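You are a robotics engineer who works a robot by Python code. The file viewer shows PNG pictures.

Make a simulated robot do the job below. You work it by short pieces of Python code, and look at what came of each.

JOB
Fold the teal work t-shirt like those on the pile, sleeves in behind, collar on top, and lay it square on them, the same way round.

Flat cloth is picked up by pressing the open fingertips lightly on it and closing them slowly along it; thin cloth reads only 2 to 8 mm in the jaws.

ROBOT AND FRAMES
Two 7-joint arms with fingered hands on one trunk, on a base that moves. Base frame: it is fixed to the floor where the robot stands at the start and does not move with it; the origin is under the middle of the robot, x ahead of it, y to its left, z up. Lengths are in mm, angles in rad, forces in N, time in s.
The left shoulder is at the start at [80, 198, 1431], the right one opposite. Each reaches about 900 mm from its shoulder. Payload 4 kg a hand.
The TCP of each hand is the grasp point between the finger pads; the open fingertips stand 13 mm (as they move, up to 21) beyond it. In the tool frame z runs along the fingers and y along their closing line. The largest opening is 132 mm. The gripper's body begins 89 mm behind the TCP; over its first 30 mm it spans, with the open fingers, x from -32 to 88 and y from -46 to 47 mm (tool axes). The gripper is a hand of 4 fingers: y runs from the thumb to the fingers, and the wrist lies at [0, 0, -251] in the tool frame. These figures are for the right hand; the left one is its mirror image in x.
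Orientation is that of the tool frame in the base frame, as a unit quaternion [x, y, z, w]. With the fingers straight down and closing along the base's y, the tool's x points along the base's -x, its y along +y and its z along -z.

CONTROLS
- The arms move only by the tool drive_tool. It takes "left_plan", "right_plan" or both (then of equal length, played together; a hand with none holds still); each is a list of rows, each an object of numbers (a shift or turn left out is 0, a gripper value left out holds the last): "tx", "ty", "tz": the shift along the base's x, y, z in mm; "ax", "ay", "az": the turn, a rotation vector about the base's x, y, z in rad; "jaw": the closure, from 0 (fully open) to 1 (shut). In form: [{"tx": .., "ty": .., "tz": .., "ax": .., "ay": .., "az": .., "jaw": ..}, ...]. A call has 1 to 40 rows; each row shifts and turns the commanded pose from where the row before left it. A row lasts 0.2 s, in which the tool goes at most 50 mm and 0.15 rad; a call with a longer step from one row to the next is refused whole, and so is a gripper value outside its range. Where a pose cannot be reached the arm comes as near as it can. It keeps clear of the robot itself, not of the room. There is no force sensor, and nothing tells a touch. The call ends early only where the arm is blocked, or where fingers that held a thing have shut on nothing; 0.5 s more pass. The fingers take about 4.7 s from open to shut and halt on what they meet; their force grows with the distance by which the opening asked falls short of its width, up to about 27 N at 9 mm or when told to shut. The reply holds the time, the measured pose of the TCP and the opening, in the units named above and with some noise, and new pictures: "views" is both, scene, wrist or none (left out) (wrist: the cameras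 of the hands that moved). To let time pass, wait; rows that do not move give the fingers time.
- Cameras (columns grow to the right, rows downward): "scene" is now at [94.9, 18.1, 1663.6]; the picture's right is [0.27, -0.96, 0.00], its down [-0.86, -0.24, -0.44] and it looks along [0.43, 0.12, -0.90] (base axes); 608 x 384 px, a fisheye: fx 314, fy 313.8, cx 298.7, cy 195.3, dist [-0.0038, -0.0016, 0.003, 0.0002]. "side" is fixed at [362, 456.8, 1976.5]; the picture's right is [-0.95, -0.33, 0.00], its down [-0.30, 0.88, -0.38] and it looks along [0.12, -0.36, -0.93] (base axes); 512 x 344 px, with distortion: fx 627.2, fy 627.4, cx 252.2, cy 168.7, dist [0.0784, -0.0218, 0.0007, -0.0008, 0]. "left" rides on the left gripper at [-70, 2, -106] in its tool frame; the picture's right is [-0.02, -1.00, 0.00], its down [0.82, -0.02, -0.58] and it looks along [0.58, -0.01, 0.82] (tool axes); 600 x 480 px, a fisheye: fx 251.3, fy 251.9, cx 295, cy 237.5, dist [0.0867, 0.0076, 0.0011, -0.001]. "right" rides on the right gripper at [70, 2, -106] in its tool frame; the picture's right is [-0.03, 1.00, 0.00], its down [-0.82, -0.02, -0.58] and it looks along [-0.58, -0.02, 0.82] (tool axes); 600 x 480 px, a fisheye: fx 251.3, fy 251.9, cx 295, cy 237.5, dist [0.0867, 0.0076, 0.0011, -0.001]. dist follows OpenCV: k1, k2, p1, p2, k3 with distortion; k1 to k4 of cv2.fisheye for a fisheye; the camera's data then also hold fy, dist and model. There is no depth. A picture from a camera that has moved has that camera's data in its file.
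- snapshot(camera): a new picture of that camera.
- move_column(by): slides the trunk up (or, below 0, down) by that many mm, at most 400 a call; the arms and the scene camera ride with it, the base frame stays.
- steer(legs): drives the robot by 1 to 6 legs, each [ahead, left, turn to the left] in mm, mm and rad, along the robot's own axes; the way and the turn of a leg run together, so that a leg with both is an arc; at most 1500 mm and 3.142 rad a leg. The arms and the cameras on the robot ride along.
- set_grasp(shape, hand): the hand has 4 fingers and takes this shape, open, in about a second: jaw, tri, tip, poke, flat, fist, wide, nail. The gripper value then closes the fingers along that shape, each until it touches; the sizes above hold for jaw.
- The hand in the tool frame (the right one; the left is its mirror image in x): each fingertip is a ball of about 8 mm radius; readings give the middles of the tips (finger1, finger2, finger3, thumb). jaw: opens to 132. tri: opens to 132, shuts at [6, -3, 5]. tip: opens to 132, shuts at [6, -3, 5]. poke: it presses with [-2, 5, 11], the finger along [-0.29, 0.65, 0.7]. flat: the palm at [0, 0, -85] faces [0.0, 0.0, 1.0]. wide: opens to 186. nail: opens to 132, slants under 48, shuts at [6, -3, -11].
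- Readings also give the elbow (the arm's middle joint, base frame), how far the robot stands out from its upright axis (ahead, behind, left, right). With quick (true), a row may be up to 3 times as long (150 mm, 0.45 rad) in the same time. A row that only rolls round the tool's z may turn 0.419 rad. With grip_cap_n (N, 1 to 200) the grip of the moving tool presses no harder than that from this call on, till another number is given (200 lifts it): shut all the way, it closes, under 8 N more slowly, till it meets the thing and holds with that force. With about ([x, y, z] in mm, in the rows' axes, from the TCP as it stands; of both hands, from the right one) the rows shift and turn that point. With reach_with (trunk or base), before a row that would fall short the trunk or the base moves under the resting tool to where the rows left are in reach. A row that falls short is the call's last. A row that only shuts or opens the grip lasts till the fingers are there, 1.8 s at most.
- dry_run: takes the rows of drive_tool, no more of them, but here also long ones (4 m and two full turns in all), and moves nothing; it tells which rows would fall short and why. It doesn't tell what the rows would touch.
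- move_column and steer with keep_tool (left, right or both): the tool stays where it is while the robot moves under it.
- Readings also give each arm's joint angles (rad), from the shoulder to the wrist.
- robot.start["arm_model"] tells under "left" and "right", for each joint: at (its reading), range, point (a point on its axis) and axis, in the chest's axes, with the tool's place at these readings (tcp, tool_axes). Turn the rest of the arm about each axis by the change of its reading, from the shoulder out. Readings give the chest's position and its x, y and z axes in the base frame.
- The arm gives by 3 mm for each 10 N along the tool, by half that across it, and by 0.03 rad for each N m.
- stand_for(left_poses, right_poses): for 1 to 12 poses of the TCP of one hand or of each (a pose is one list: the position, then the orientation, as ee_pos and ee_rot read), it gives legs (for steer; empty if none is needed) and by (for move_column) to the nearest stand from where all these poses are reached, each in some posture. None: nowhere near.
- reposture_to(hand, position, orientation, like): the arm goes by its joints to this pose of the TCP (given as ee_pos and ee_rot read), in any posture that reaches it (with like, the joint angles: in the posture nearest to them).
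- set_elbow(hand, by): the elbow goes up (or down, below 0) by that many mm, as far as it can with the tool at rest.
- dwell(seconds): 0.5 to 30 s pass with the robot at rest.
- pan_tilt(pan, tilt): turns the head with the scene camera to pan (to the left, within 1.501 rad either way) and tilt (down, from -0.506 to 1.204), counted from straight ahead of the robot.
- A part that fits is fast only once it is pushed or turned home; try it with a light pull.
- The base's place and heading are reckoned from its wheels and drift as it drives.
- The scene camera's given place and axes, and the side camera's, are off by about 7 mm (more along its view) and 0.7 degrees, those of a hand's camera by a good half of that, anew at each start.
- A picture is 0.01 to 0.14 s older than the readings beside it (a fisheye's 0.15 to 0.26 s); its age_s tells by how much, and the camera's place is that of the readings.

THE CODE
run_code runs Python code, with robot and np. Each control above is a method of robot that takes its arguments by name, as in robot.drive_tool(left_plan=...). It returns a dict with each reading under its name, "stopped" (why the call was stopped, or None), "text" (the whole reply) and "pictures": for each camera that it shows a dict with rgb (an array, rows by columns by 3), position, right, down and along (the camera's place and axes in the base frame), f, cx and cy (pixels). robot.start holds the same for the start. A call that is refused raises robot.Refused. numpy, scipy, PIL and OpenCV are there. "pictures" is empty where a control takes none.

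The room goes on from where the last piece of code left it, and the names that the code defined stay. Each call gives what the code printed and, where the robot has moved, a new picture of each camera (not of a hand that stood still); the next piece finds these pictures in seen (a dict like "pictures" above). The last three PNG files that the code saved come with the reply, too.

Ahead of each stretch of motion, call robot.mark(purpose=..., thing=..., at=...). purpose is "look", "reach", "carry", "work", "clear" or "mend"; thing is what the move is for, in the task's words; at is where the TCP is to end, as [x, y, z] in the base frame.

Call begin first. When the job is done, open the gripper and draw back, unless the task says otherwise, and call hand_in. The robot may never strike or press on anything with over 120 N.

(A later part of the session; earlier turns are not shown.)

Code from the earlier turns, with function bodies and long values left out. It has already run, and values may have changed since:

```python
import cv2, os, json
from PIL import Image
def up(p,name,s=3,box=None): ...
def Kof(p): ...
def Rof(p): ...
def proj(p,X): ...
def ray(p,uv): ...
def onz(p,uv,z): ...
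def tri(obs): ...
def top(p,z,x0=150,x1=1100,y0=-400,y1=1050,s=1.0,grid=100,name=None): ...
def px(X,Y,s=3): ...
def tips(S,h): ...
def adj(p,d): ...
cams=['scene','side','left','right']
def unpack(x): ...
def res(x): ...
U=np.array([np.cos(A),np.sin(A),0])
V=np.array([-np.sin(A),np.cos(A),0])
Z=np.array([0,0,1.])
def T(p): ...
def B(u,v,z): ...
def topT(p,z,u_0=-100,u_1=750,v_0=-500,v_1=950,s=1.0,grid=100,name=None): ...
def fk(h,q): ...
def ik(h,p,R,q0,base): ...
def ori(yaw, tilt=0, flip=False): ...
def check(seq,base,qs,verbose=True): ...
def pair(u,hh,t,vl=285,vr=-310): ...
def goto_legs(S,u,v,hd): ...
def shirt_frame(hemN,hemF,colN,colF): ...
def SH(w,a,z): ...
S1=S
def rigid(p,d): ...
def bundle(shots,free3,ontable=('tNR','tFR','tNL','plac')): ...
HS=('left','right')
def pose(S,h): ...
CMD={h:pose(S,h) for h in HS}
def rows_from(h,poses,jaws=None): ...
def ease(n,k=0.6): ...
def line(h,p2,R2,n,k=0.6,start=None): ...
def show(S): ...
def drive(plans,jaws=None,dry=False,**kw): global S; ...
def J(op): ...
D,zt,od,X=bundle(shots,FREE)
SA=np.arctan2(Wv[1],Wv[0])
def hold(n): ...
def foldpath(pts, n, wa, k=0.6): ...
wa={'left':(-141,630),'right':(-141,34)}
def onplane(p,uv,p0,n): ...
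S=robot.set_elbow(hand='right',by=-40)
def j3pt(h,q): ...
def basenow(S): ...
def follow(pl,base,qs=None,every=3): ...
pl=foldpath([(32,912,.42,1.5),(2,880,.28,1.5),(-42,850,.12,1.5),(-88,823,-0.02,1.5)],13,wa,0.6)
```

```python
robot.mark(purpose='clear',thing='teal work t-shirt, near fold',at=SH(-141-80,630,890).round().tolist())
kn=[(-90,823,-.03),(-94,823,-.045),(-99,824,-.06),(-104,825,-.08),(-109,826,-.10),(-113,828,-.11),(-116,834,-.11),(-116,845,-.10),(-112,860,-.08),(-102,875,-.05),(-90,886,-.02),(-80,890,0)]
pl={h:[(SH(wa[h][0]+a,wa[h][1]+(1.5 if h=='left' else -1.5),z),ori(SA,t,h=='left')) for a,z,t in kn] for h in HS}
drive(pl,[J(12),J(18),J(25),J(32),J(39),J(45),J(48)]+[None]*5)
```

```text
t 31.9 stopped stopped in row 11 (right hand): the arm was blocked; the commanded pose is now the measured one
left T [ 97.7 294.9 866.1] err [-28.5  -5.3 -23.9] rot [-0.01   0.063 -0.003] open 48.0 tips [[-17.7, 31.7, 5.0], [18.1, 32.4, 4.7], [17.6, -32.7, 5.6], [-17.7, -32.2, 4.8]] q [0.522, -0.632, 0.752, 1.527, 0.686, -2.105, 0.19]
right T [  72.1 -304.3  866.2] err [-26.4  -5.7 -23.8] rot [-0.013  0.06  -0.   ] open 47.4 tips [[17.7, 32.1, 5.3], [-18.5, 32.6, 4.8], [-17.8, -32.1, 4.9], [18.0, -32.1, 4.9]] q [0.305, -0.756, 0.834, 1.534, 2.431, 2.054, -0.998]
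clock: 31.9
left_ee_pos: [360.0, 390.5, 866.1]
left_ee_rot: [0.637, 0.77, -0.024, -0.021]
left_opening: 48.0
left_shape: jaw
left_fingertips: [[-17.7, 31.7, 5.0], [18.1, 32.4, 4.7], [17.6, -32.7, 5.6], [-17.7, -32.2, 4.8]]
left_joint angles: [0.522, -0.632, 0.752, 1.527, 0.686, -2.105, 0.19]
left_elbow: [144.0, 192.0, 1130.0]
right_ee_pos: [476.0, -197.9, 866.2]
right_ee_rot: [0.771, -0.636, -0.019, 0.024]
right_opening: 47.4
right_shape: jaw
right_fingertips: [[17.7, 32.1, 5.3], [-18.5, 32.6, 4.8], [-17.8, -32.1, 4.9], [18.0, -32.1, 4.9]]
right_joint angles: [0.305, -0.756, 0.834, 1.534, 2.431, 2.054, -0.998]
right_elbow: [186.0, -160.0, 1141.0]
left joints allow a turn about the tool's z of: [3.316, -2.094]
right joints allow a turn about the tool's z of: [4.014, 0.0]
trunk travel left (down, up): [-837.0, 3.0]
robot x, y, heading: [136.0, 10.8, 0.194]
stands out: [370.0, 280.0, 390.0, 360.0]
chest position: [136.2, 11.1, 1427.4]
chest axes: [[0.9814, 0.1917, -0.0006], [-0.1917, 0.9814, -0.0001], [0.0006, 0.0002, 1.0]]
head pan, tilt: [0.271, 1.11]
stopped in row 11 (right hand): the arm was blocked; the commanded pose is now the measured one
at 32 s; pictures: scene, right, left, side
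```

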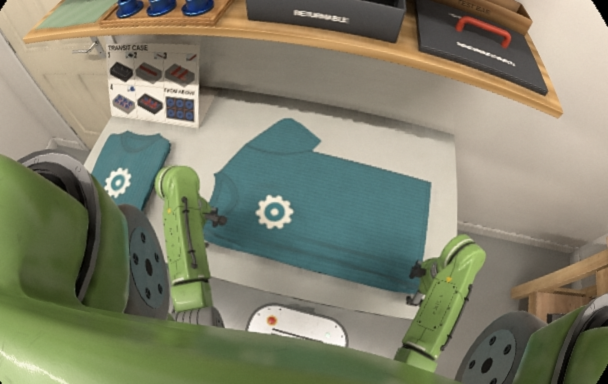

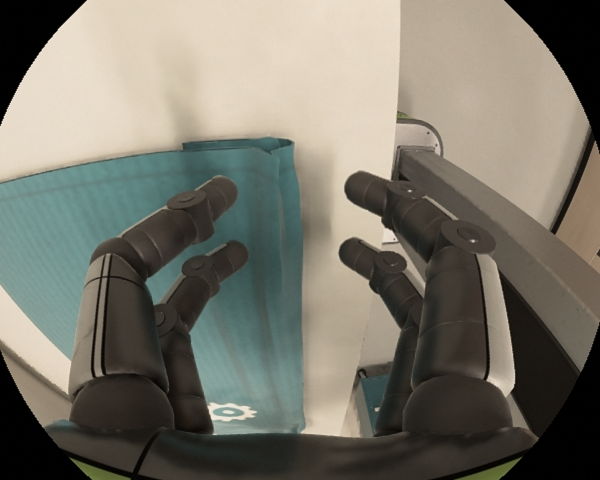

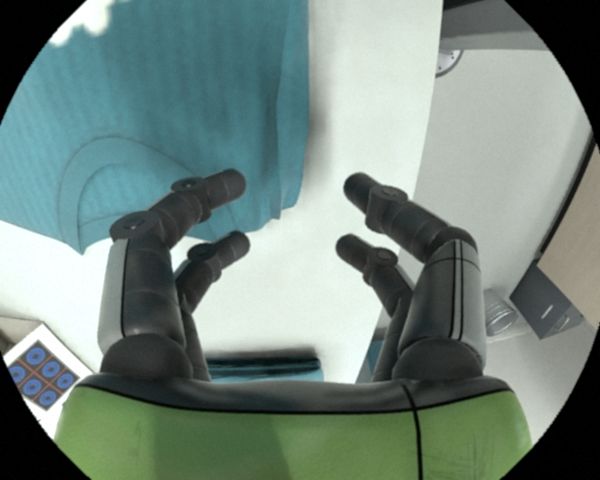

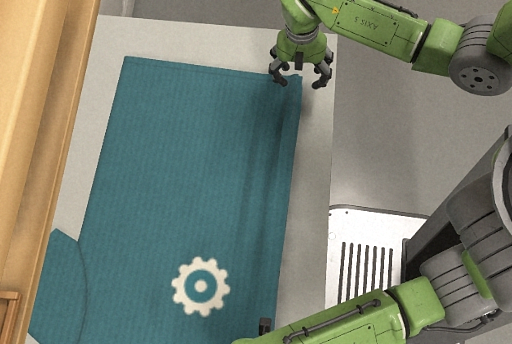

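```python
for h in HS: CMD[h]=pose(S,h)
def cal(): return {c:adj(seen[c],D[c]) for c in cams}
C=cal(); P4=dict(seen)
topT(C['scene'],805,0,650,-420,420,1.8,50,'t1.png'); topT(C['side'],805,0,650,-420,420,1.8,50,'t2.png')
a=topT(C['right'],805,0,300,-420,-120,2.5,50); b=topT(C['left'],805,0,300,120,420,2.5,50)
Image.fromarray(np.hstack([b,a])).save('t3.png')
```

```text
at 32 s; pictures: t1.png, t2.png, t3.png
```

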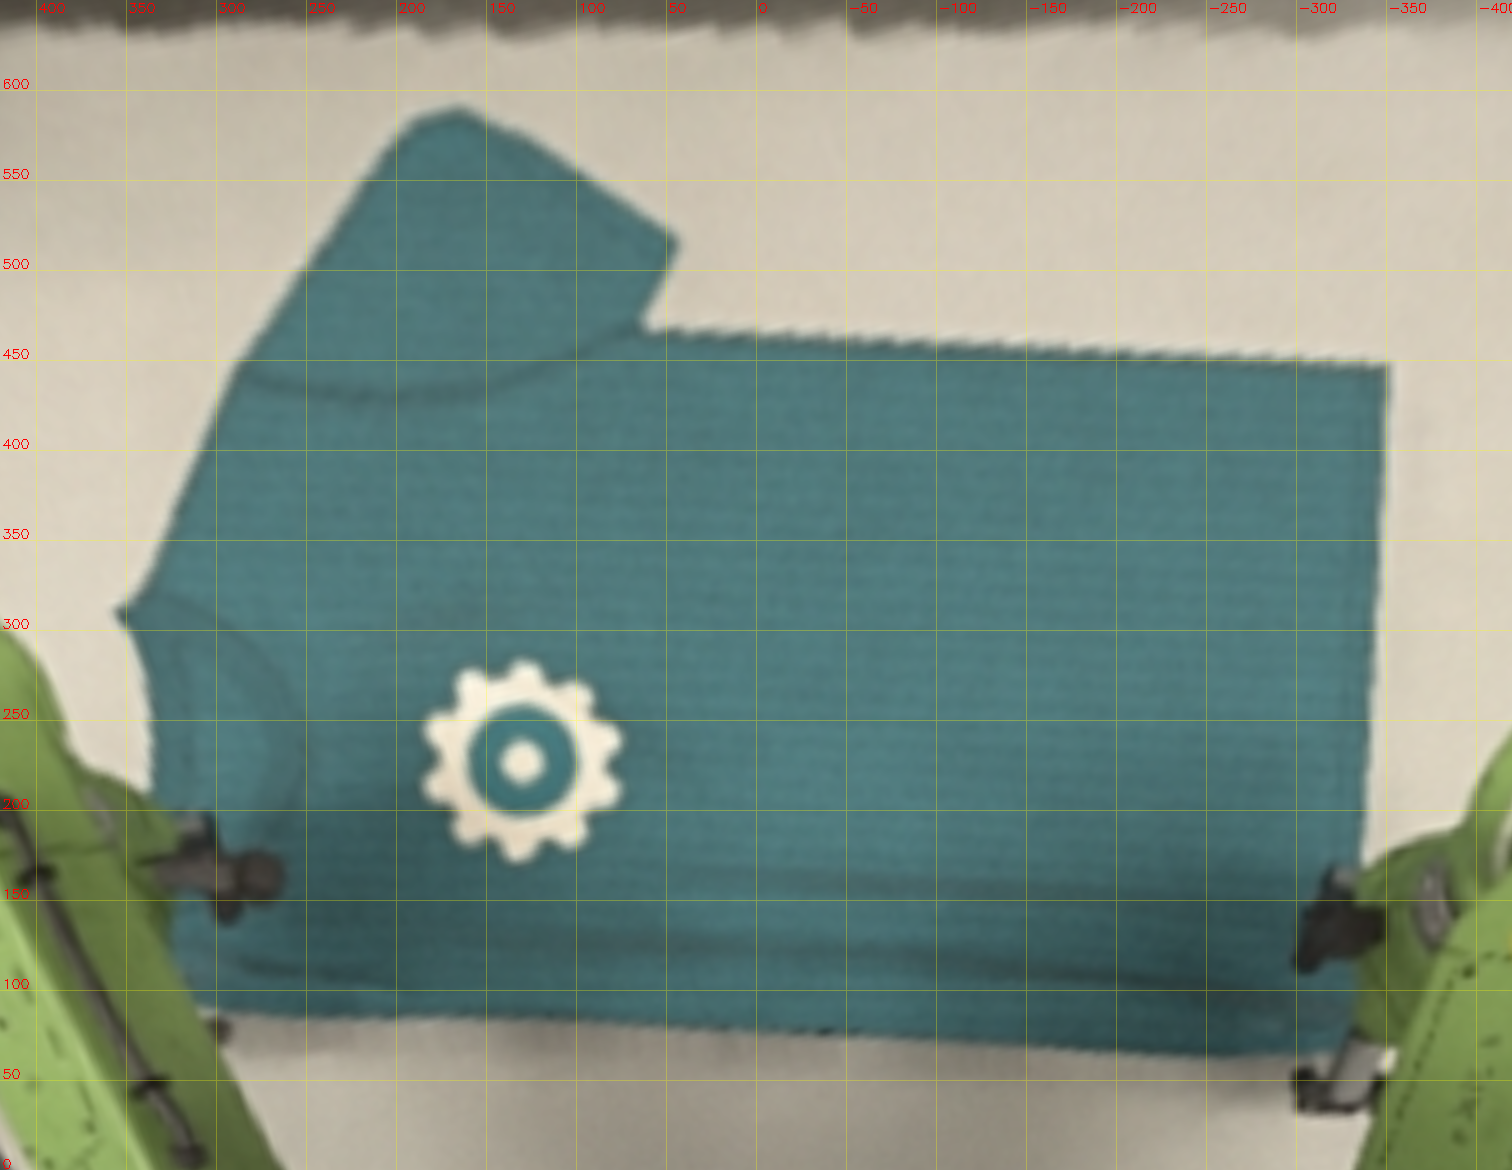

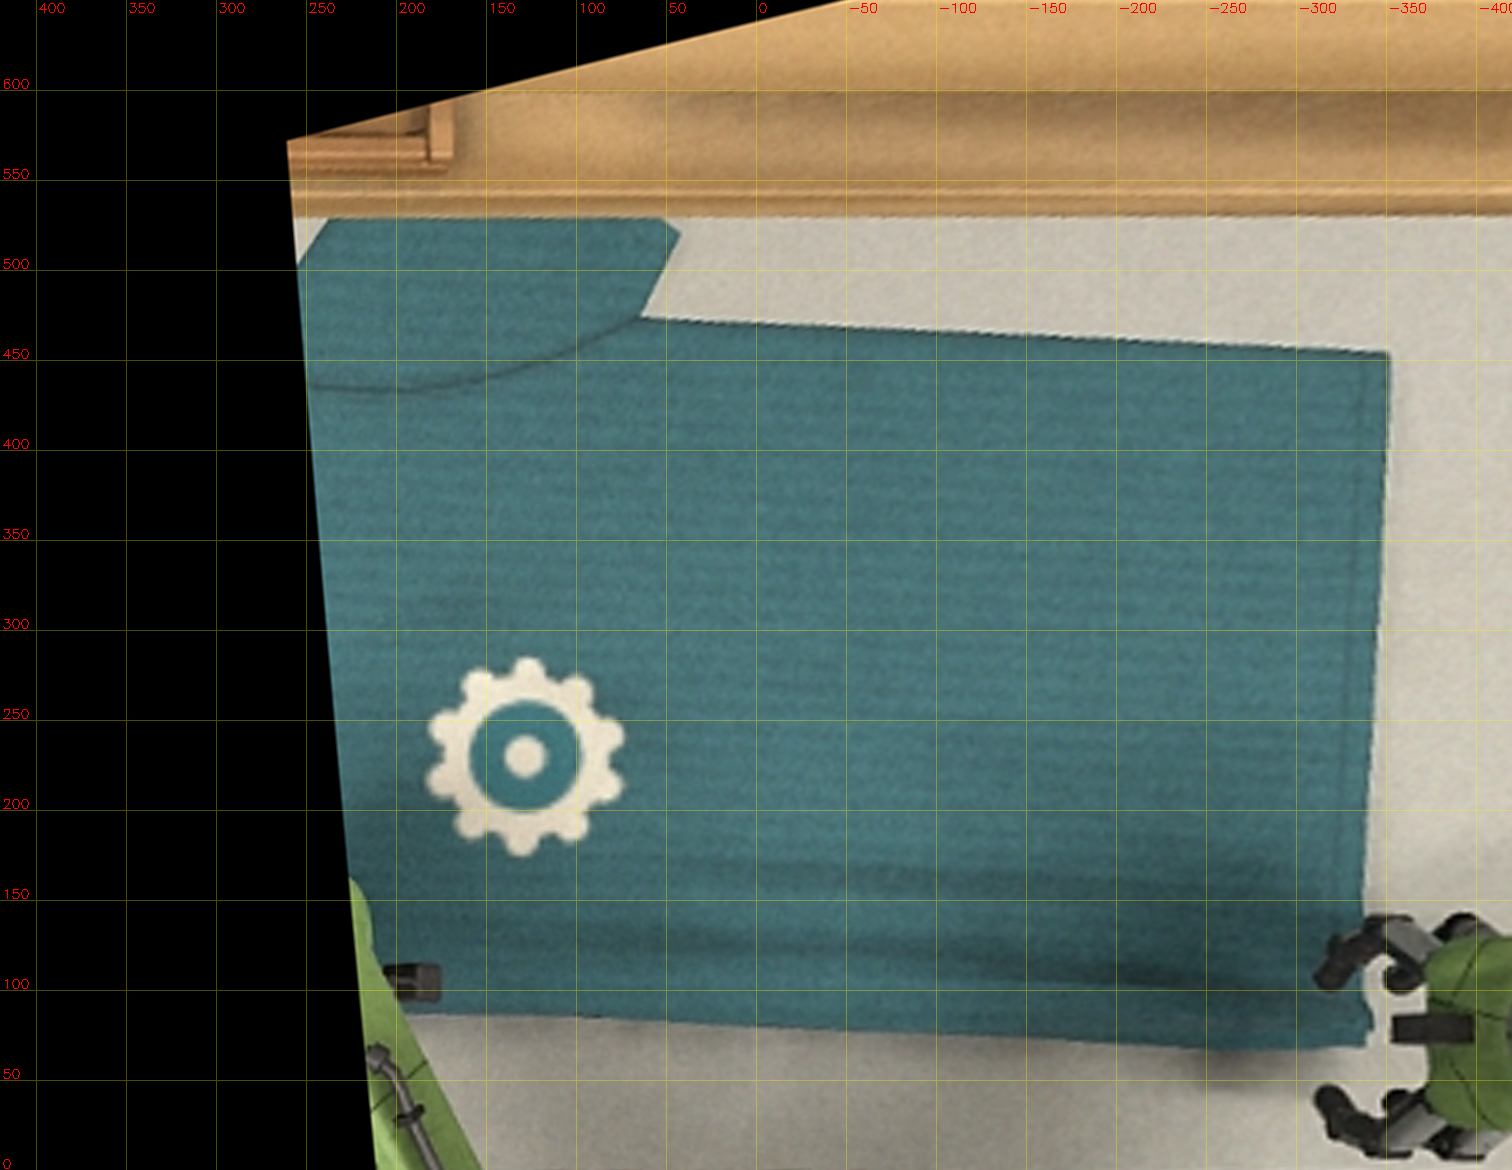

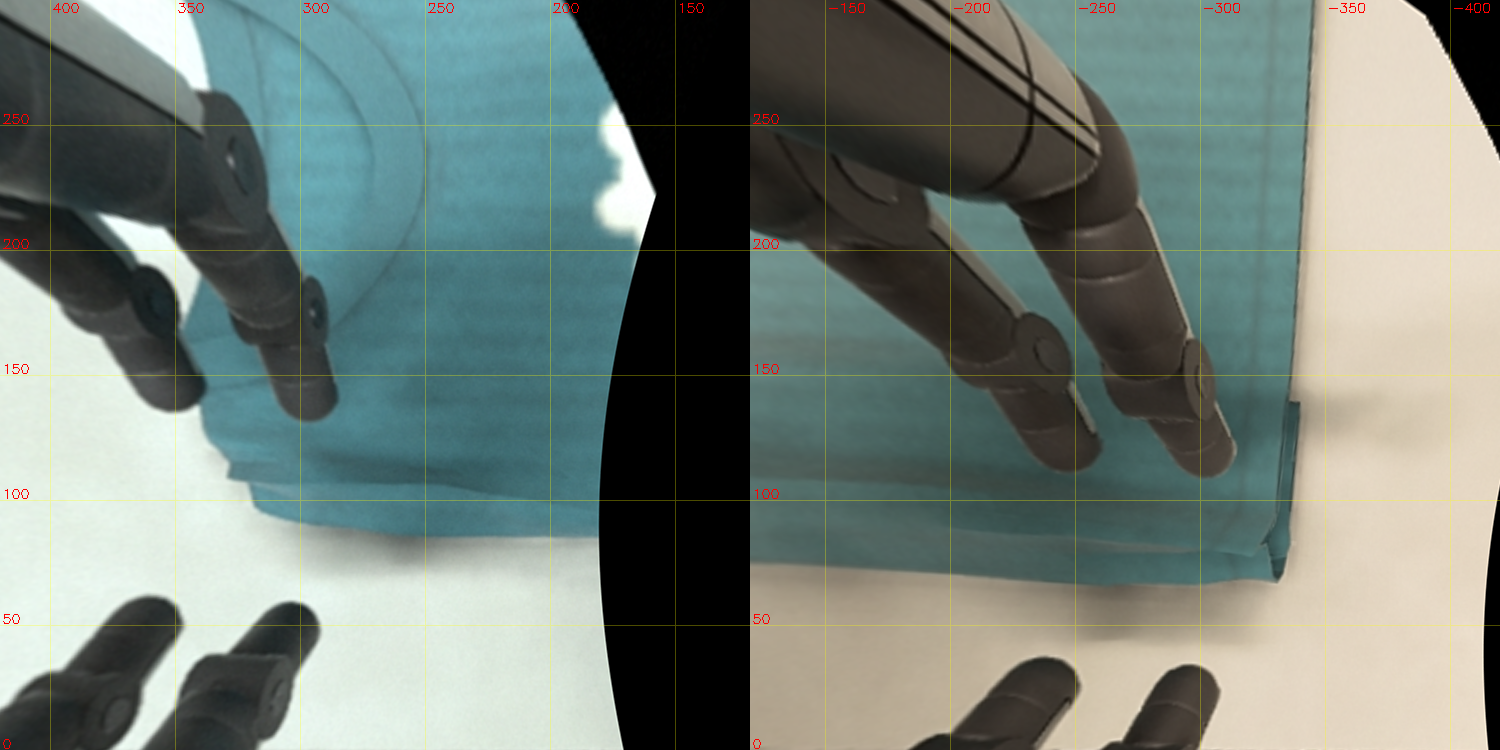

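```python
O=B(205.5,-341,802); Av=np.sin(np.radians(2.6))*U+np.cos(np.radians(2.6))*V; Wv=np.cross(Av,Z); SA=np.arctan2(Wv[1],Wv[0]); print(np.degrees(SA))
for nm,p in dict(logo=(228.5,129),colF=(310,355),pitF=(471,64),tipF=(590,163),shF=(445,287),hemF=(452,-352),edge1=(86,130),edge2=(67,-290)).items():
    d=B(*p,802)-O; print(nm,round(d@Wv),round(d@Av))
wa={'left':(141,630),'right':(141,34)}
base=basenow(S); print(base)
p1=foldpath([(-250,866,-.06,0),(-190,880,0,0),(-50,870,0,0),(0,835,0,0),(0,813,0,0)],12,wa)
qs=follow(p1,base,every=4)
for tilt in (0.2,0.3):
    print('tilt',tilt)
    p2=foldpath([(-30,813,0,0),(-45,845,0.0,0.5),(-135,935,.05,1.5),(-245,1035,tilt,1.5)],18,wa); q2=follow(p2,base,qs,every=3)
p3=foldpath([(-245,1035,tilt,1.5),(-210,1000,.15,1.5),(-110,890,0,1.5),(-30,823,-.1,1.5)],18,wa); q3=follow(p3,base,q2,every=3)
```

```text
10.999999999999998
logo 2 471
colF 73 700
pitF 247 417
tipF 361 521
shF 211 638
hemF 247 0
edge1 -141 465
edge2 -141 45
(np.float64(-209.01960494541783), np.float64(-21.237588698150894), 0.194, np.float64(1427.4))
l 3 [204. 290. 880.] e0 0.00 [ 0.39 -0.36  0.75  1.3   0.71 -2.09  0.32] [  25.  175. -157.] [ 115.  212. -298.]
l 7 [327. 284. 870.] e0 0.00 [ 0.29  0.14  0.54  0.9   0.62 -1.93  0.34] [ 101.  204. -166.] [ 229.  242. -274.]
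l 11 [375. 282. 813.] e0 0.00 [ 0.26  0.54  0.18  0.57  0.45 -1.54  0.19] [ 162.  220. -144.] [ 296.  255. -246.]
r 3 [ 177. -306.  880.] e0 0.00 [ 0.21 -0.45  0.82  1.32  2.44  2.08 -0.92] [   7. -182. -151.] [  98. -202. -295.]
r 7 [ 300. -311.  870.] e0 0.00 [ 0.16  0.06  0.6   0.93  2.51  1.95 -0.79] [  89. -199. -168.] [ 219. -220. -278.]
r 11 [ 348. -313.  813.] e0 0.00 [ 0.14  0.43  0.27  0.63  2.67  1.59 -0.61] [ 149. -208. -152.] [ 283. -227. -257.]
tilt 0.2
l 2 [331. 284. 843.] e0 0.00 [ 0.29  0.21  0.44  0.86  0.57 -1.82  0.28] [ 112.  207. -164.] [ 236.  244. -277.]
l 5 [297. 287. 885.] e0 0.00 [ 0.31 -0.01  0.62  1.05  0.68 -2.03  0.37] [  77.  197. -168.] [ 196.  235. -285.]
l 8 [245. 289. 930.] e0 0.00 [ 0.36 -0.28  0.82  1.29  0.81 -2.23  0.43] [  35.  181. -161.] [ 144.  222. -287.]
l 11 [196. 292. 976.] e0 0.00 [ 0.43 -0.53  0.98  1.5   0.93 -2.37  0.47] [   2.  162. -145.] [  97.  206. -280.]
l 14 [ 155.  293. 1013.] e0 0.00 [ 0.52 -0.73  1.07  1.69  1.02 -2.44  0.45] [ -18.  142. -125.] [  60.  187. -271.]
l 17 [ 130.  295. 1035.] e0 0.00 [ 0.6  -0.84  1.11  1.82  1.08 -2.47  0.41] [ -25.  127. -112.] [  41.  171. -264.]
r 2 [ 304. -312.  843.] e0 0.00 [ 0.16  0.12  0.51  0.89  2.56  1.84 -0.74] [  99. -201. -167.] [ 226. -221. -281.]
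r 5 [ 269. -311.  885.] e0 0.00 [ 0.17 -0.1   0.69  1.07  2.46  2.04 -0.85] [  63. -195. -167.] [ 185. -216. -286.]
r 8 [ 218. -309.  930.] e0 0.00 [ 0.2  -0.38  0.89  1.31  2.37  2.21 -0.98] [  18. -185. -156.] [ 129. -208. -285.]
r 11 [ 169. -307.  976.] e0 0.00 [ 0.24 -0.64  1.04  1.54  2.31  2.33 -1.09] [ -19. -174. -134.] [  76. -197. -275.]
r 14 [ 128. -305. 1013.] e0 0.00 [ 0.3  -0.86  1.11  1.76  2.3   2.37 -1.17] [ -42. -161. -110.] [  31. -183. -264.]
r 17 [ 103. -304. 1035.] e0 0.00 [ 0.35 -0.98  1.12  1.91  2.32  2.37 -1.21] [ -52. -150.  -94.] [   4. -171. -255.]
tilt 0.3
l 2 [331. 284. 843.] e0 0.00 [ 0.29  0.21  0.44  0.86  0.57 -1.82  0.28] [ 112.  207. -164.] [ 236.  244. -277.]
l 5 [297. 287. 885.] e0 0.00 [ 0.31 -0.01  0.62  1.05  0.68 -2.03  0.37] [  77.  197. -168.] [ 197.  235. -285.]
l 8 [245. 289. 930.] e0 0.00 [ 0.36 -0.28  0.82  1.29  0.81 -2.23  0.43] [  35.  181. -161.] [ 144.  222. -287.]
l 11 [196. 292. 976.] e0 0.00 [ 0.44 -0.54  0.96  1.53  0.92 -2.34  0.44] [   1.  160. -144.] [  93.  204. -282.]
l 14 [ 155.  293. 1013.] e0 0.00 [ 0.55 -0.74  1.01  1.78  1.   -2.35  0.36] [ -18.  138. -124.] [  49.  179. -276.]
l 17 [ 130.  295. 1035.] e0 0.00 [ 0.66 -0.85  1.    1.94  1.05 -2.33  0.28] [ -21.  120. -111.] [  27.  157. -271.]
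r 2 [ 304. -312.  843.] e0 0.00 [ 0.16  0.12  0.51  0.89  2.56  1.84 -0.74] [  99. -201. -167.] [ 226. -221. -281.]
r 5 [ 269. -311.  885.] e0 0.00 [ 0.17 -0.1   0.69  1.07  2.46  2.04 -0.85] [  63. -195. -167.] [ 185. -216. -286.]
r 8 [ 218. -309.  930.] e0 0.00 [ 0.2  -0.38  0.89  1.31  2.37  2.21 -0.98] [  18. -185. -156.] [ 129. -208. -285.]
r 11 [ 169. -307.  976.] e0 0.00 [ 0.25 -0.65  1.02  1.57  2.33  2.3  -1.08] [ -20. -173. -133.] [  71. -196. -277.]
r 14 [ 128. -305. 1013.] e0 0.00 [ 0.32 -0.87  1.03  1.85  2.39  2.27 -1.11] [ -43. -158. -109.] [  17. -177. -268.]
r 17 [ 103. -304. 1035.] e0 0.00 [ 0.39 -0.98  0.99  2.04  2.47  2.21 -1.14] [ -50. -144.  -93.] [ -16. -158. -261.]
l 2 [ 153.  294. 1012.] e0 0.00 [ 0.54 -0.74  1.03  1.74  1.01 -2.39  0.4 ] [ -18.  139. -124.] [  53.  182. -274.]
l 5 [190. 292. 973.] e0 0.00 [ 0.44 -0.55  0.96  1.53  0.92 -2.36  0.45] [  -0.  160. -143.] [  91.  203. -282.]
l 8 [233. 290. 924.] e0 0.00 [ 0.37 -0.32  0.81  1.32  0.8  -2.22  0.42] [  30.  178. -159.] [ 134.  219. -290.]
l 11 [279. 288. 877.] e0 0.00 [ 0.32 -0.05  0.63  1.08  0.69 -2.06  0.37] [  71.  195. -167.] [ 187.  233. -288.]
l 14 [319. 286. 843.] e0 0.00 [ 0.28  0.23  0.43  0.83  0.59 -1.89  0.32] [ 116.  208. -163.] [ 243.  245. -273.]
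l 17 [345. 285. 823.] e0 0.00 [ 0.27  0.47  0.25  0.62  0.51 -1.74  0.27] [ 153.  217. -149.] [ 286.  254. -251.]
r 2 [ 126. -305. 1012.] e0 0.00 [ 0.31 -0.87  1.06  1.81  2.35  2.31 -1.14] [ -43. -159. -109.] [  22. -180. -266.]
r 5 [ 162. -307.  973.] e0 0.00 [ 0.25 -0.66  1.02  1.57  2.32  2.31 -1.09] [ -21. -172. -132.] [  69. -195. -277.]
r 8 [ 206. -308.  924.] e0 0.00 [ 0.21 -0.41  0.87  1.34  2.37  2.2  -0.98] [  13. -184. -154.] [ 118. -206. -288.]
r 11 [ 252. -311.  877.] e0 0.00 [ 0.18 -0.13  0.7   1.1   2.44  2.06 -0.87] [  57. -194. -166.] [ 175. -215. -289.]
r 14 [ 292. -312.  843.] e0 0.00 [ 0.16  0.15  0.5   0.85  2.51  1.91 -0.77] [ 104. -202. -166.] [ 232. -222. -278.]
r 17 [ 318. -314.  823.] e0 0.00 [ 0.15  0.37  0.33  0.67  2.57  1.78 -0.7 ] [ 140. -207. -156.] [ 275. -227. -261.]
at 32 s; pictures: none, as the robot has not moved
```

```python
for back,dz,tilt in [(55,-40,.3),(70,-60,.35)]:
    b2=(base[0]-back,base[1]+2,base[2],base[3]+dz); print('==',back,dz)
    qs=follow({'right':p1['right']},b2,every=12); qs=follow({'left':p1['left']},b2,qs,every=12)
    p2=foldpath([(-30,813,0,0),(-45,845,0.0,0.5),(-135,935,.1,1.5),(-240,1025,tilt,1.5)],18,wa); q2=follow(p2,b2,qs,every=9)
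print('== grasp here, step back 70 on the lift')
qs=follow(p1,base,every=12)
pa=foldpath([(-30,813,0,0),(-45,845,0.0,0.5),(-110,935,.05,1.5),(-170,1020,.15,1.5)],18,wa); q2=follow(pa,base,qs,every=18)
b2=(base[0]-70,base[1]+3,base[2],base[3])
p3=foldpath([(-240,1020,.15,1.5),(-210,995,.12,1.5),(-110,890,0,1.5),(-30,823,0,1.5)],18,wa); q3=follow(p3,b2,q2,every=6)
```

```text
== 55 -40
r 11 [ 348. -313.  813.] e0 0.00 [ 0.13  0.76  0.09  0.45  2.69  1.54 -0.58] [ 194. -213. -122.] [ 342. -231. -206.]
l 11 [375. 282. 813.] e1 0.00 [ 0.24  1.04 -0.21  0.33  0.39 -1.38  0.15] [220. 231. -84.] [ 365.  266. -170.]
l 8 [249. 289. 927.] e100 0.27 [ 0.32  1.44 -0.42  0.06  0.47 -1.51  0.1 ] [237. 250. -22.] [390. 302. -79.]
l 17 [ 135.  294. 1025.] e205 0.57 [ 0.55  1.55 -0.42  0.06  0.76 -1.83 -0.06] [222. 285.  -3.] [365. 372. -43.]
r 8 [ 222. -309.  927.] e0 0.00 [ 0.18 -0.19  0.87  1.21  2.33  2.27 -0.99] [  48. -192. -165.] [ 180. -216. -273.]
r 17 [ 108. -304. 1025.] e0 0.00 [ 0.3  -0.79  1.11  1.85  2.31  2.41 -1.17] [ -35. -163. -119.] [  50. -189. -266.]
== 70 -60
r 11 [ 348. -313.  813.] e0 0.00 [ 0.12  0.85  0.05  0.41  2.68  1.55 -0.58] [ 204. -213. -111.] [ 356. -232. -188.]
l 11 [375. 282. 813.] e3 0.01 [ 0.23  1.08 -0.21  0.33  0.4  -1.41  0.17] [223. 231. -78.] [ 371.  266. -158.]
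l 8 [249. 289. 927.] e97 0.27 [ 0.31  1.48 -0.42  0.06  0.49 -1.56  0.13] [238. 249. -14.] [394. 300. -65.]
l 17 [ 135.  294. 1025.] e207 0.58 [ 0.55  1.6  -0.42  0.06  0.8  -1.85 -0.06] [222. 284.   5.] [367. 372. -26.]
r 8 [ 222. -309.  927.] e0 0.00 [ 0.17 -0.13  0.89  1.17  2.29  2.34 -1.03] [  58. -194. -166.] [ 197. -218. -264.]
r 17 [ 108. -304. 1025.] e0 0.00 [ 0.29 -0.74  1.12  1.86  2.31  2.44 -1.18] [ -30. -165. -124.] [  62. -193. -266.]
== grasp here, step back 70 on the lift
l 11 [375. 282. 813.] e0 0.00 [ 0.26  0.54  0.18  0.57  0.45 -1.54  0.19] [ 162.  220. -144.] [ 296.  255. -246.]
r 11 [ 348. -313.  813.] e0 0.00 [ 0.14  0.43  0.27  0.63  2.67  1.59 -0.61] [ 149. -208. -152.] [ 283. -227. -257.]
l 17 [ 205.  291. 1020.] e0 0.00 [ 0.44 -0.57  1.11  1.51  1.03 -2.46  0.54] [  -3.  159. -141.] [ 102.  208. -267.]
r 17 [ 178. -307. 1020.] e0 0.00 [ 0.25 -0.68  1.15  1.57  2.25  2.42 -1.16] [ -24. -172. -130.] [  81. -198. -264.]
l 5 [195. 292. 965.] e0 0.00 [ 0.35 -0.26  0.9   1.26  0.87 -2.3   0.5 ] [  38.  182. -162.] [ 159.  226. -276.]
l 11 [282. 288. 875.] e0 0.00 [ 0.28  0.26  0.47  0.83  0.61 -1.9   0.33] [ 120.  209. -162.] [ 254.  247. -263.]
l 17 [345. 285. 823.] e3 0.01 [ 0.24  1.   -0.21  0.33  0.36 -1.3   0.12] [216. 231. -91.] [ 355.  266. -184.]
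r 5 [ 168. -307.  965.] e0 0.00 [ 0.19 -0.36  0.96  1.29  2.32  2.29 -1.02] [  22. -187. -157.] [ 144. -211. -275.]
r 11 [ 255. -311.  875.] e0 0.00 [ 0.15  0.17  0.54  0.86  2.52  1.92 -0.77] [ 108. -202. -165.] [ 244. -223. -268.]
r 17 [ 318. -314.  823.] e0 0.00 [ 0.13  0.76  0.03  0.42  2.73  1.44 -0.54] [ 194. -213. -121.] [ 338. -233. -213.]
at 32 s; pictures: none, as the robot has not moved
```

```python
dz=-45; back=88
b1=(base[0],base[1],base[2],base[3]+dz)
qs=follow(p1,b1,every=12)
for tilt in (0.1,0.2):
    pa=foldpath([(-30,813,0,0),(-48,845,0.0,0.5),(-105,935,.04,1.5),(-150,1012,tilt,1.5)],18,wa); q2=follow(pa,b1,qs,every=18)
b2=(base[0]-back,base[1]+4,base[2],base[3]+dz)
p3=foldpath([(-238,1012,.2,1.5),(-210,990,.15,1.5),(-115,890,0,1.5),(-30,823,0,1.5)],18,wa); q3=follow(p3,b2,q2,every=9)
```

```text
l 11 [375. 282. 813.] e0 0.00 [ 0.26  0.4   0.37  0.69  0.54 -1.76  0.28] [ 143.  214. -154.] [ 281.  251. -249.]
r 11 [ 348. -313.  813.] e0 0.00 [ 0.14  0.32  0.43  0.74  2.58  1.8  -0.7 ] [ 131. -205. -159.] [ 271. -225. -257.]
l 17 [ 225.  290. 1012.] e0 0.00 [ 0.4  -0.54  1.33  1.29  1.13 -2.62  0.7 ] [  -0.  164. -144.] [ 133.  220. -237.]
r 17 [ 198. -308. 1012.] e0 0.00 [ 0.22 -0.64  1.37  1.34  2.1   2.6  -1.28] [ -19. -176. -134.] [ 116. -206. -236.]
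l 17 [ 225.  290. 1012.] e0 0.00 [ 0.43 -0.57  1.23  1.46  1.08 -2.51  0.6 ] [  -3.  160. -141.] [ 116.  214. -252.]
r 17 [ 198. -308. 1012.] e0 0.00 [ 0.24 -0.67  1.25  1.53  2.22  2.49 -1.19] [ -22. -173. -132.] [  98. -202. -252.]
l 8 [237. 290. 913.] e0 0.00 [ 0.29  0.02  0.8   0.98  0.81 -2.25  0.51] [  83.  198. -168.] [ 225.  241. -254.]
l 17 [345. 285. 823.] e0 0.00 [ 0.24  0.91 -0.02  0.37  0.44 -1.5   0.2 ] [ 208.  228. -103.] [ 356.  264. -181.]
r 8 [ 210. -309.  913.] e0 0.00 [ 0.16 -0.05  0.86  1.01  2.32  2.27 -0.98] [  70. -196. -168.] [ 215. -220. -258.]
r 17 [ 318. -314.  823.] e0 0.00 [ 0.13  0.72  0.15  0.48  2.66  1.61 -0.61] [ 189. -212. -126.] [ 340. -232. -206.]
at 32 s; pictures: none, as the robot has not moved
```

```python
RL=ori(SA,0,True); RR=ori(SA,0,False)
n=11
pl={'left':line('left',SH(142,630,872),RL,n,0.8),'right':line('right',SH(142,34,872),RR,n,0.8)}
robot.mark(purpose='reach',thing='teal work t-shirt, far fold line at shoulder and hem',at=SH(142,630,813).round().tolist())
drive(pl,[J(53),J(58),J(64)]+[None]*(n-3))
if not S['stopped']:
    z0=S['chest position'][2]
    S=robot.move_column(by=-42)
    for h in HS: CMD[h]=(pose(S,h)[0],CMD[h][1])
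    show(S); print(z0,S['chest position'])
```

```text
t 34.5 stopped None
left T [377.6 281.7 870.7] err [ 1.6  0.2 -1.3] rot [-0.002  0.007 -0.002] open 63.2 tips [[-18.1, 40.6, 4.8], [18.0, 38.7, 4.7], [17.7, -38.3, 4.7], [-17.5, -39.6, 4.7]] q [0.26, 0.365, 0.45, 0.688, 0.569, -1.819, 0.307]
right T [ 349.2 -313.2  871.4] err [ 0.2  0.4 -0.6] rot [0.004 0.005 0.002] open 63.5 tips [[18.1, 40.0, 5.9], [-18.2, 40.0, 4.7], [-18.0, -39.0, 5.5], [17.9, -39.9, 4.4]] q [0.143, 0.284, 0.483, 0.77, 2.552, 1.868, -0.738]
t 35.6 stopped None
left T [376.3 282.2 830. ] err [0. 0. 0.] rot [-0.001  0.006 -0.002] open 63.2 tips [[-18.1, 40.6, 4.8], [18.0, 38.7, 4.7], [17.7, -38.3, 4.7], [-17.5, -39.6, 4.7]] q [0.262, 0.365, 0.431, 0.719, 0.578, -1.834, 0.312]
right T [ 348.6 -313.2  829.8] err [0. 0. 0.] rot [0.003 0.003 0.002] open 63.5 tips [[18.1, 40.0, 5.9], [-18.2, 40.0, 4.7], [-18.0, -39.0, 5.5], [17.9, -39.9, 4.4]] q [0.143, 0.279, 0.496, 0.763, 2.553, 1.864, -0.737]
1427.4 [139.1, 11.7, 1384.8]
at 36 s; pictures: scene, right, left, side
```

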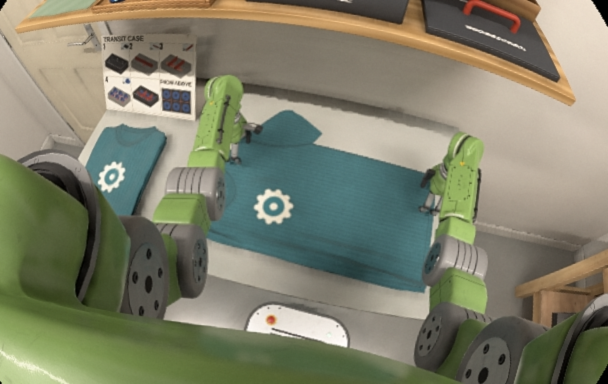

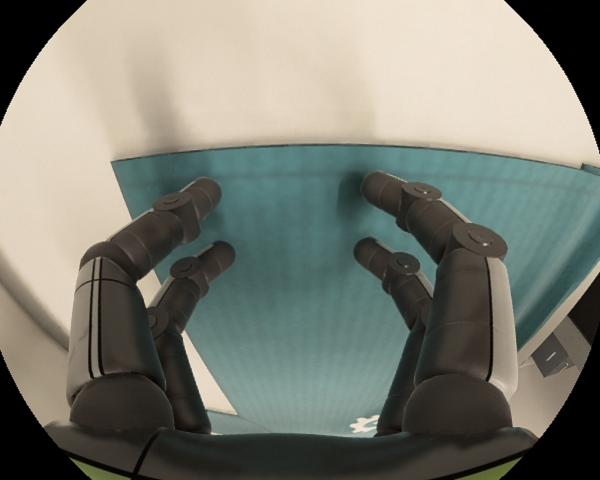

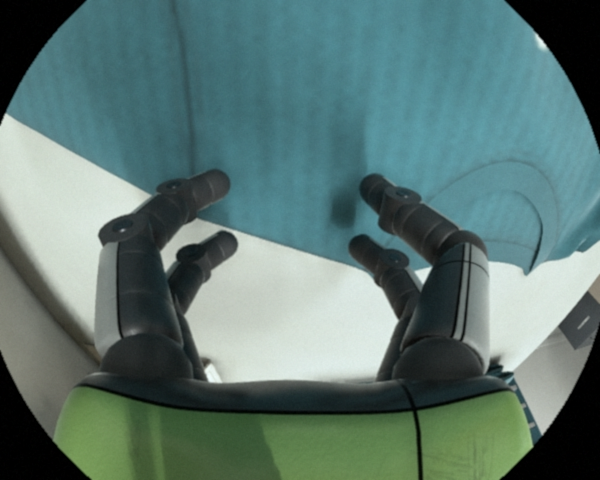

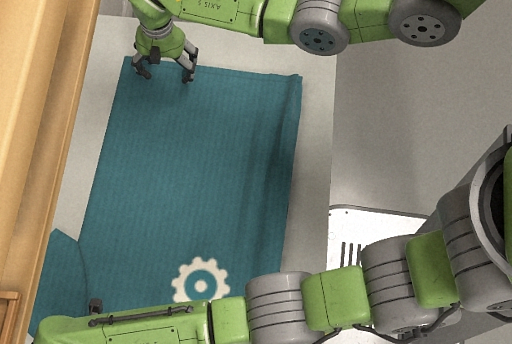

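```python
C=cal(); ims=[]
for h in HS:
    im=cv2.resize(C[h]['rgb'],None,fx=1.5,fy=1.5,interpolation=cv2.INTER_CUBIC)
    for t in tips(S,h):
        t=t.copy(); t[2]=802; uv=(proj(C[h],t)+.5)*1.5; cv2.circle(im,(int(uv[0]),int(uv[1])),5,(255,0,0),-1)
    ims.append(im)
Image.fromarray(np.hstack(ims)).save('t1.png')
for h,uv in [('right',(111,161)),('left',(528,275))]:
    d=onz(C[h],uv,802)-O; print(h,round(d@Wv),round(d@Av))
```

```text
right 248 0
left -90 700
at 36 s; pictures: t1.png
```

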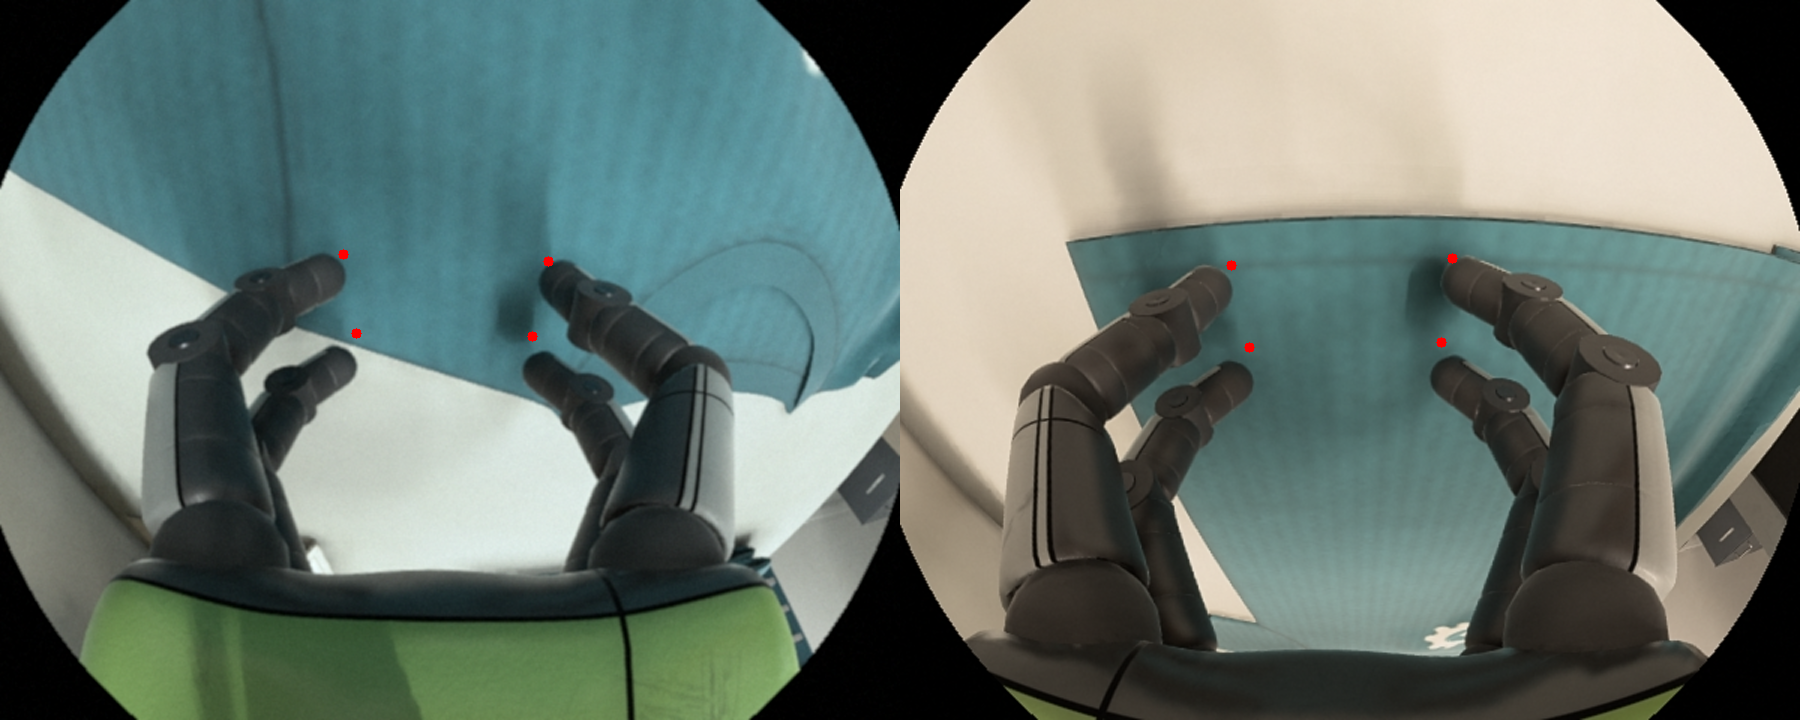

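```python
wa={'left':(142,627),'right':(142,34)}
RS={'left':RL,'right':RR}
pl={h:line(h,SH(wa[h][0],wa[h][1],812.8),RS[h],4,0.8) for h in HS}
drive(pl)
ok=all(1.2<pose(S,h)[0][2]-CMD[h][0][2]<4.5 for h in HS); print(ok)
if ok:
    ops=np.linspace(64,0,14)[1:]
    pl={h:[(SH(wa[h][0]-min((64-o)/2,29),wa[h][1],812.8),RS[h]) for o in ops]+[(SH(wa[h][0]-29,wa[h][1],812.8),RS[h])] for h in HS}
    drive(pl,[J(o) for o in ops]+[1])
```

```text
t 36.9 stopped None
left T [376.6 279.2 815.6] err [0.8 0.5 2.8] rot [ 0.001  0.002 -0.002] open 63.5 tips [[-18.1, 40.6, 4.8], [17.7, 39.5, 5.0], [18.2, -40.1, 4.8], [-17.5, -39.6, 4.7]] q [0.255, 0.394, 0.382, 0.689, 0.545, -1.766, 0.288]
right T [ 350.  -313.4  816.2] err [1.  0.4 3.4] rot [0.003 0.    0.002] open 63.9 tips [[18.7, 39.3, 4.5], [-18.2, 40.0, 4.7], [-18.0, -39.0, 5.5], [17.9, -39.9, 4.4]] q [0.143, 0.319, 0.442, 0.731, 2.583, 1.798, -0.705]
True
t 40.5 stopped None
left T [347.4 278.9 813.4] err [ 0.8 -1.1  0.6] rot [-0.001  0.006 -0.002] open 16.1 tips [[-18.0, 7.3, 1.4], [18.4, 9.3, 2.5], [18.8, -8.5, 2.0], [-17.4, -9.5, 1.4]] q [0.269, 0.236, 0.48, 0.803, 0.581, -1.84, 0.309]
right T [ 320.7 -312.4  814.3] err [ 0.8 -0.   1.5] rot [0.003 0.    0.002] open 13.9 tips [[18.1, 6.6, 1.1], [-18.3, 7.8, 2.0], [-18.3, -8.7, 1.8], [18.6, -9.8, 3.1]] q [0.152, 0.162, 0.529, 0.846, 2.553, 1.864, -0.745]
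at 40 s; pictures: scene, right, left, side
```

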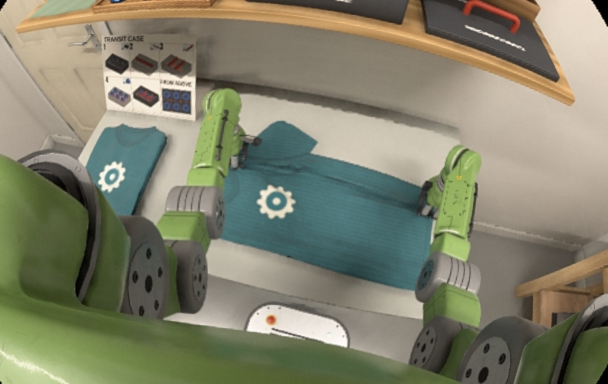

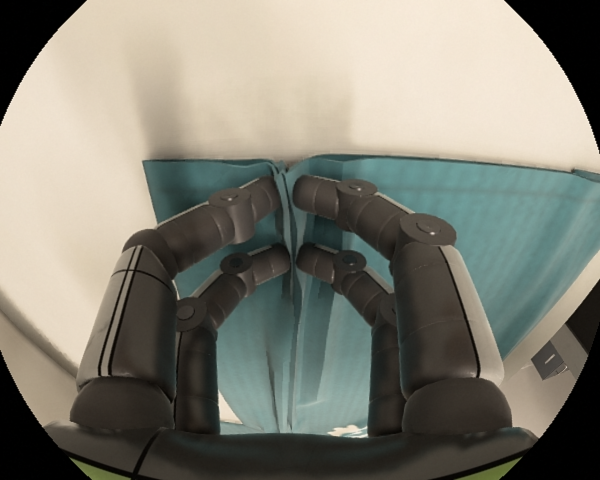

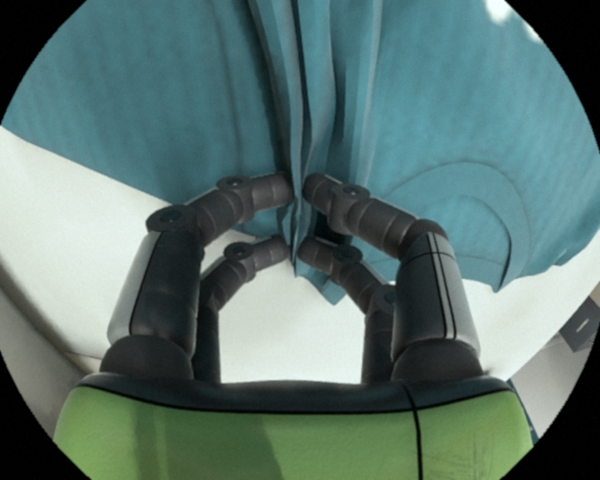

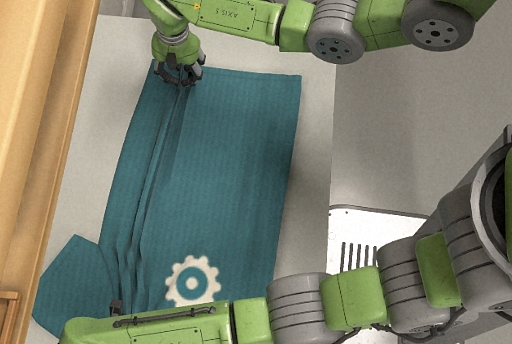

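```python
C=cal()
topT(C['scene'],805,0,650,-420,420,1.8,50,'t1.png'); topT(C['side'],805,0,650,-420,420,1.8,50,'t2.png')
a=topT(C['right'],805,30,450,-420,-120,2.5,50); b=topT(C['left'],805,30,450,120,420,2.5,50)
Image.fromarray(np.hstack([b,a])).save('t3.png')
```

```text
at 40 s; pictures: t1.png, t2.png, t3.png
```

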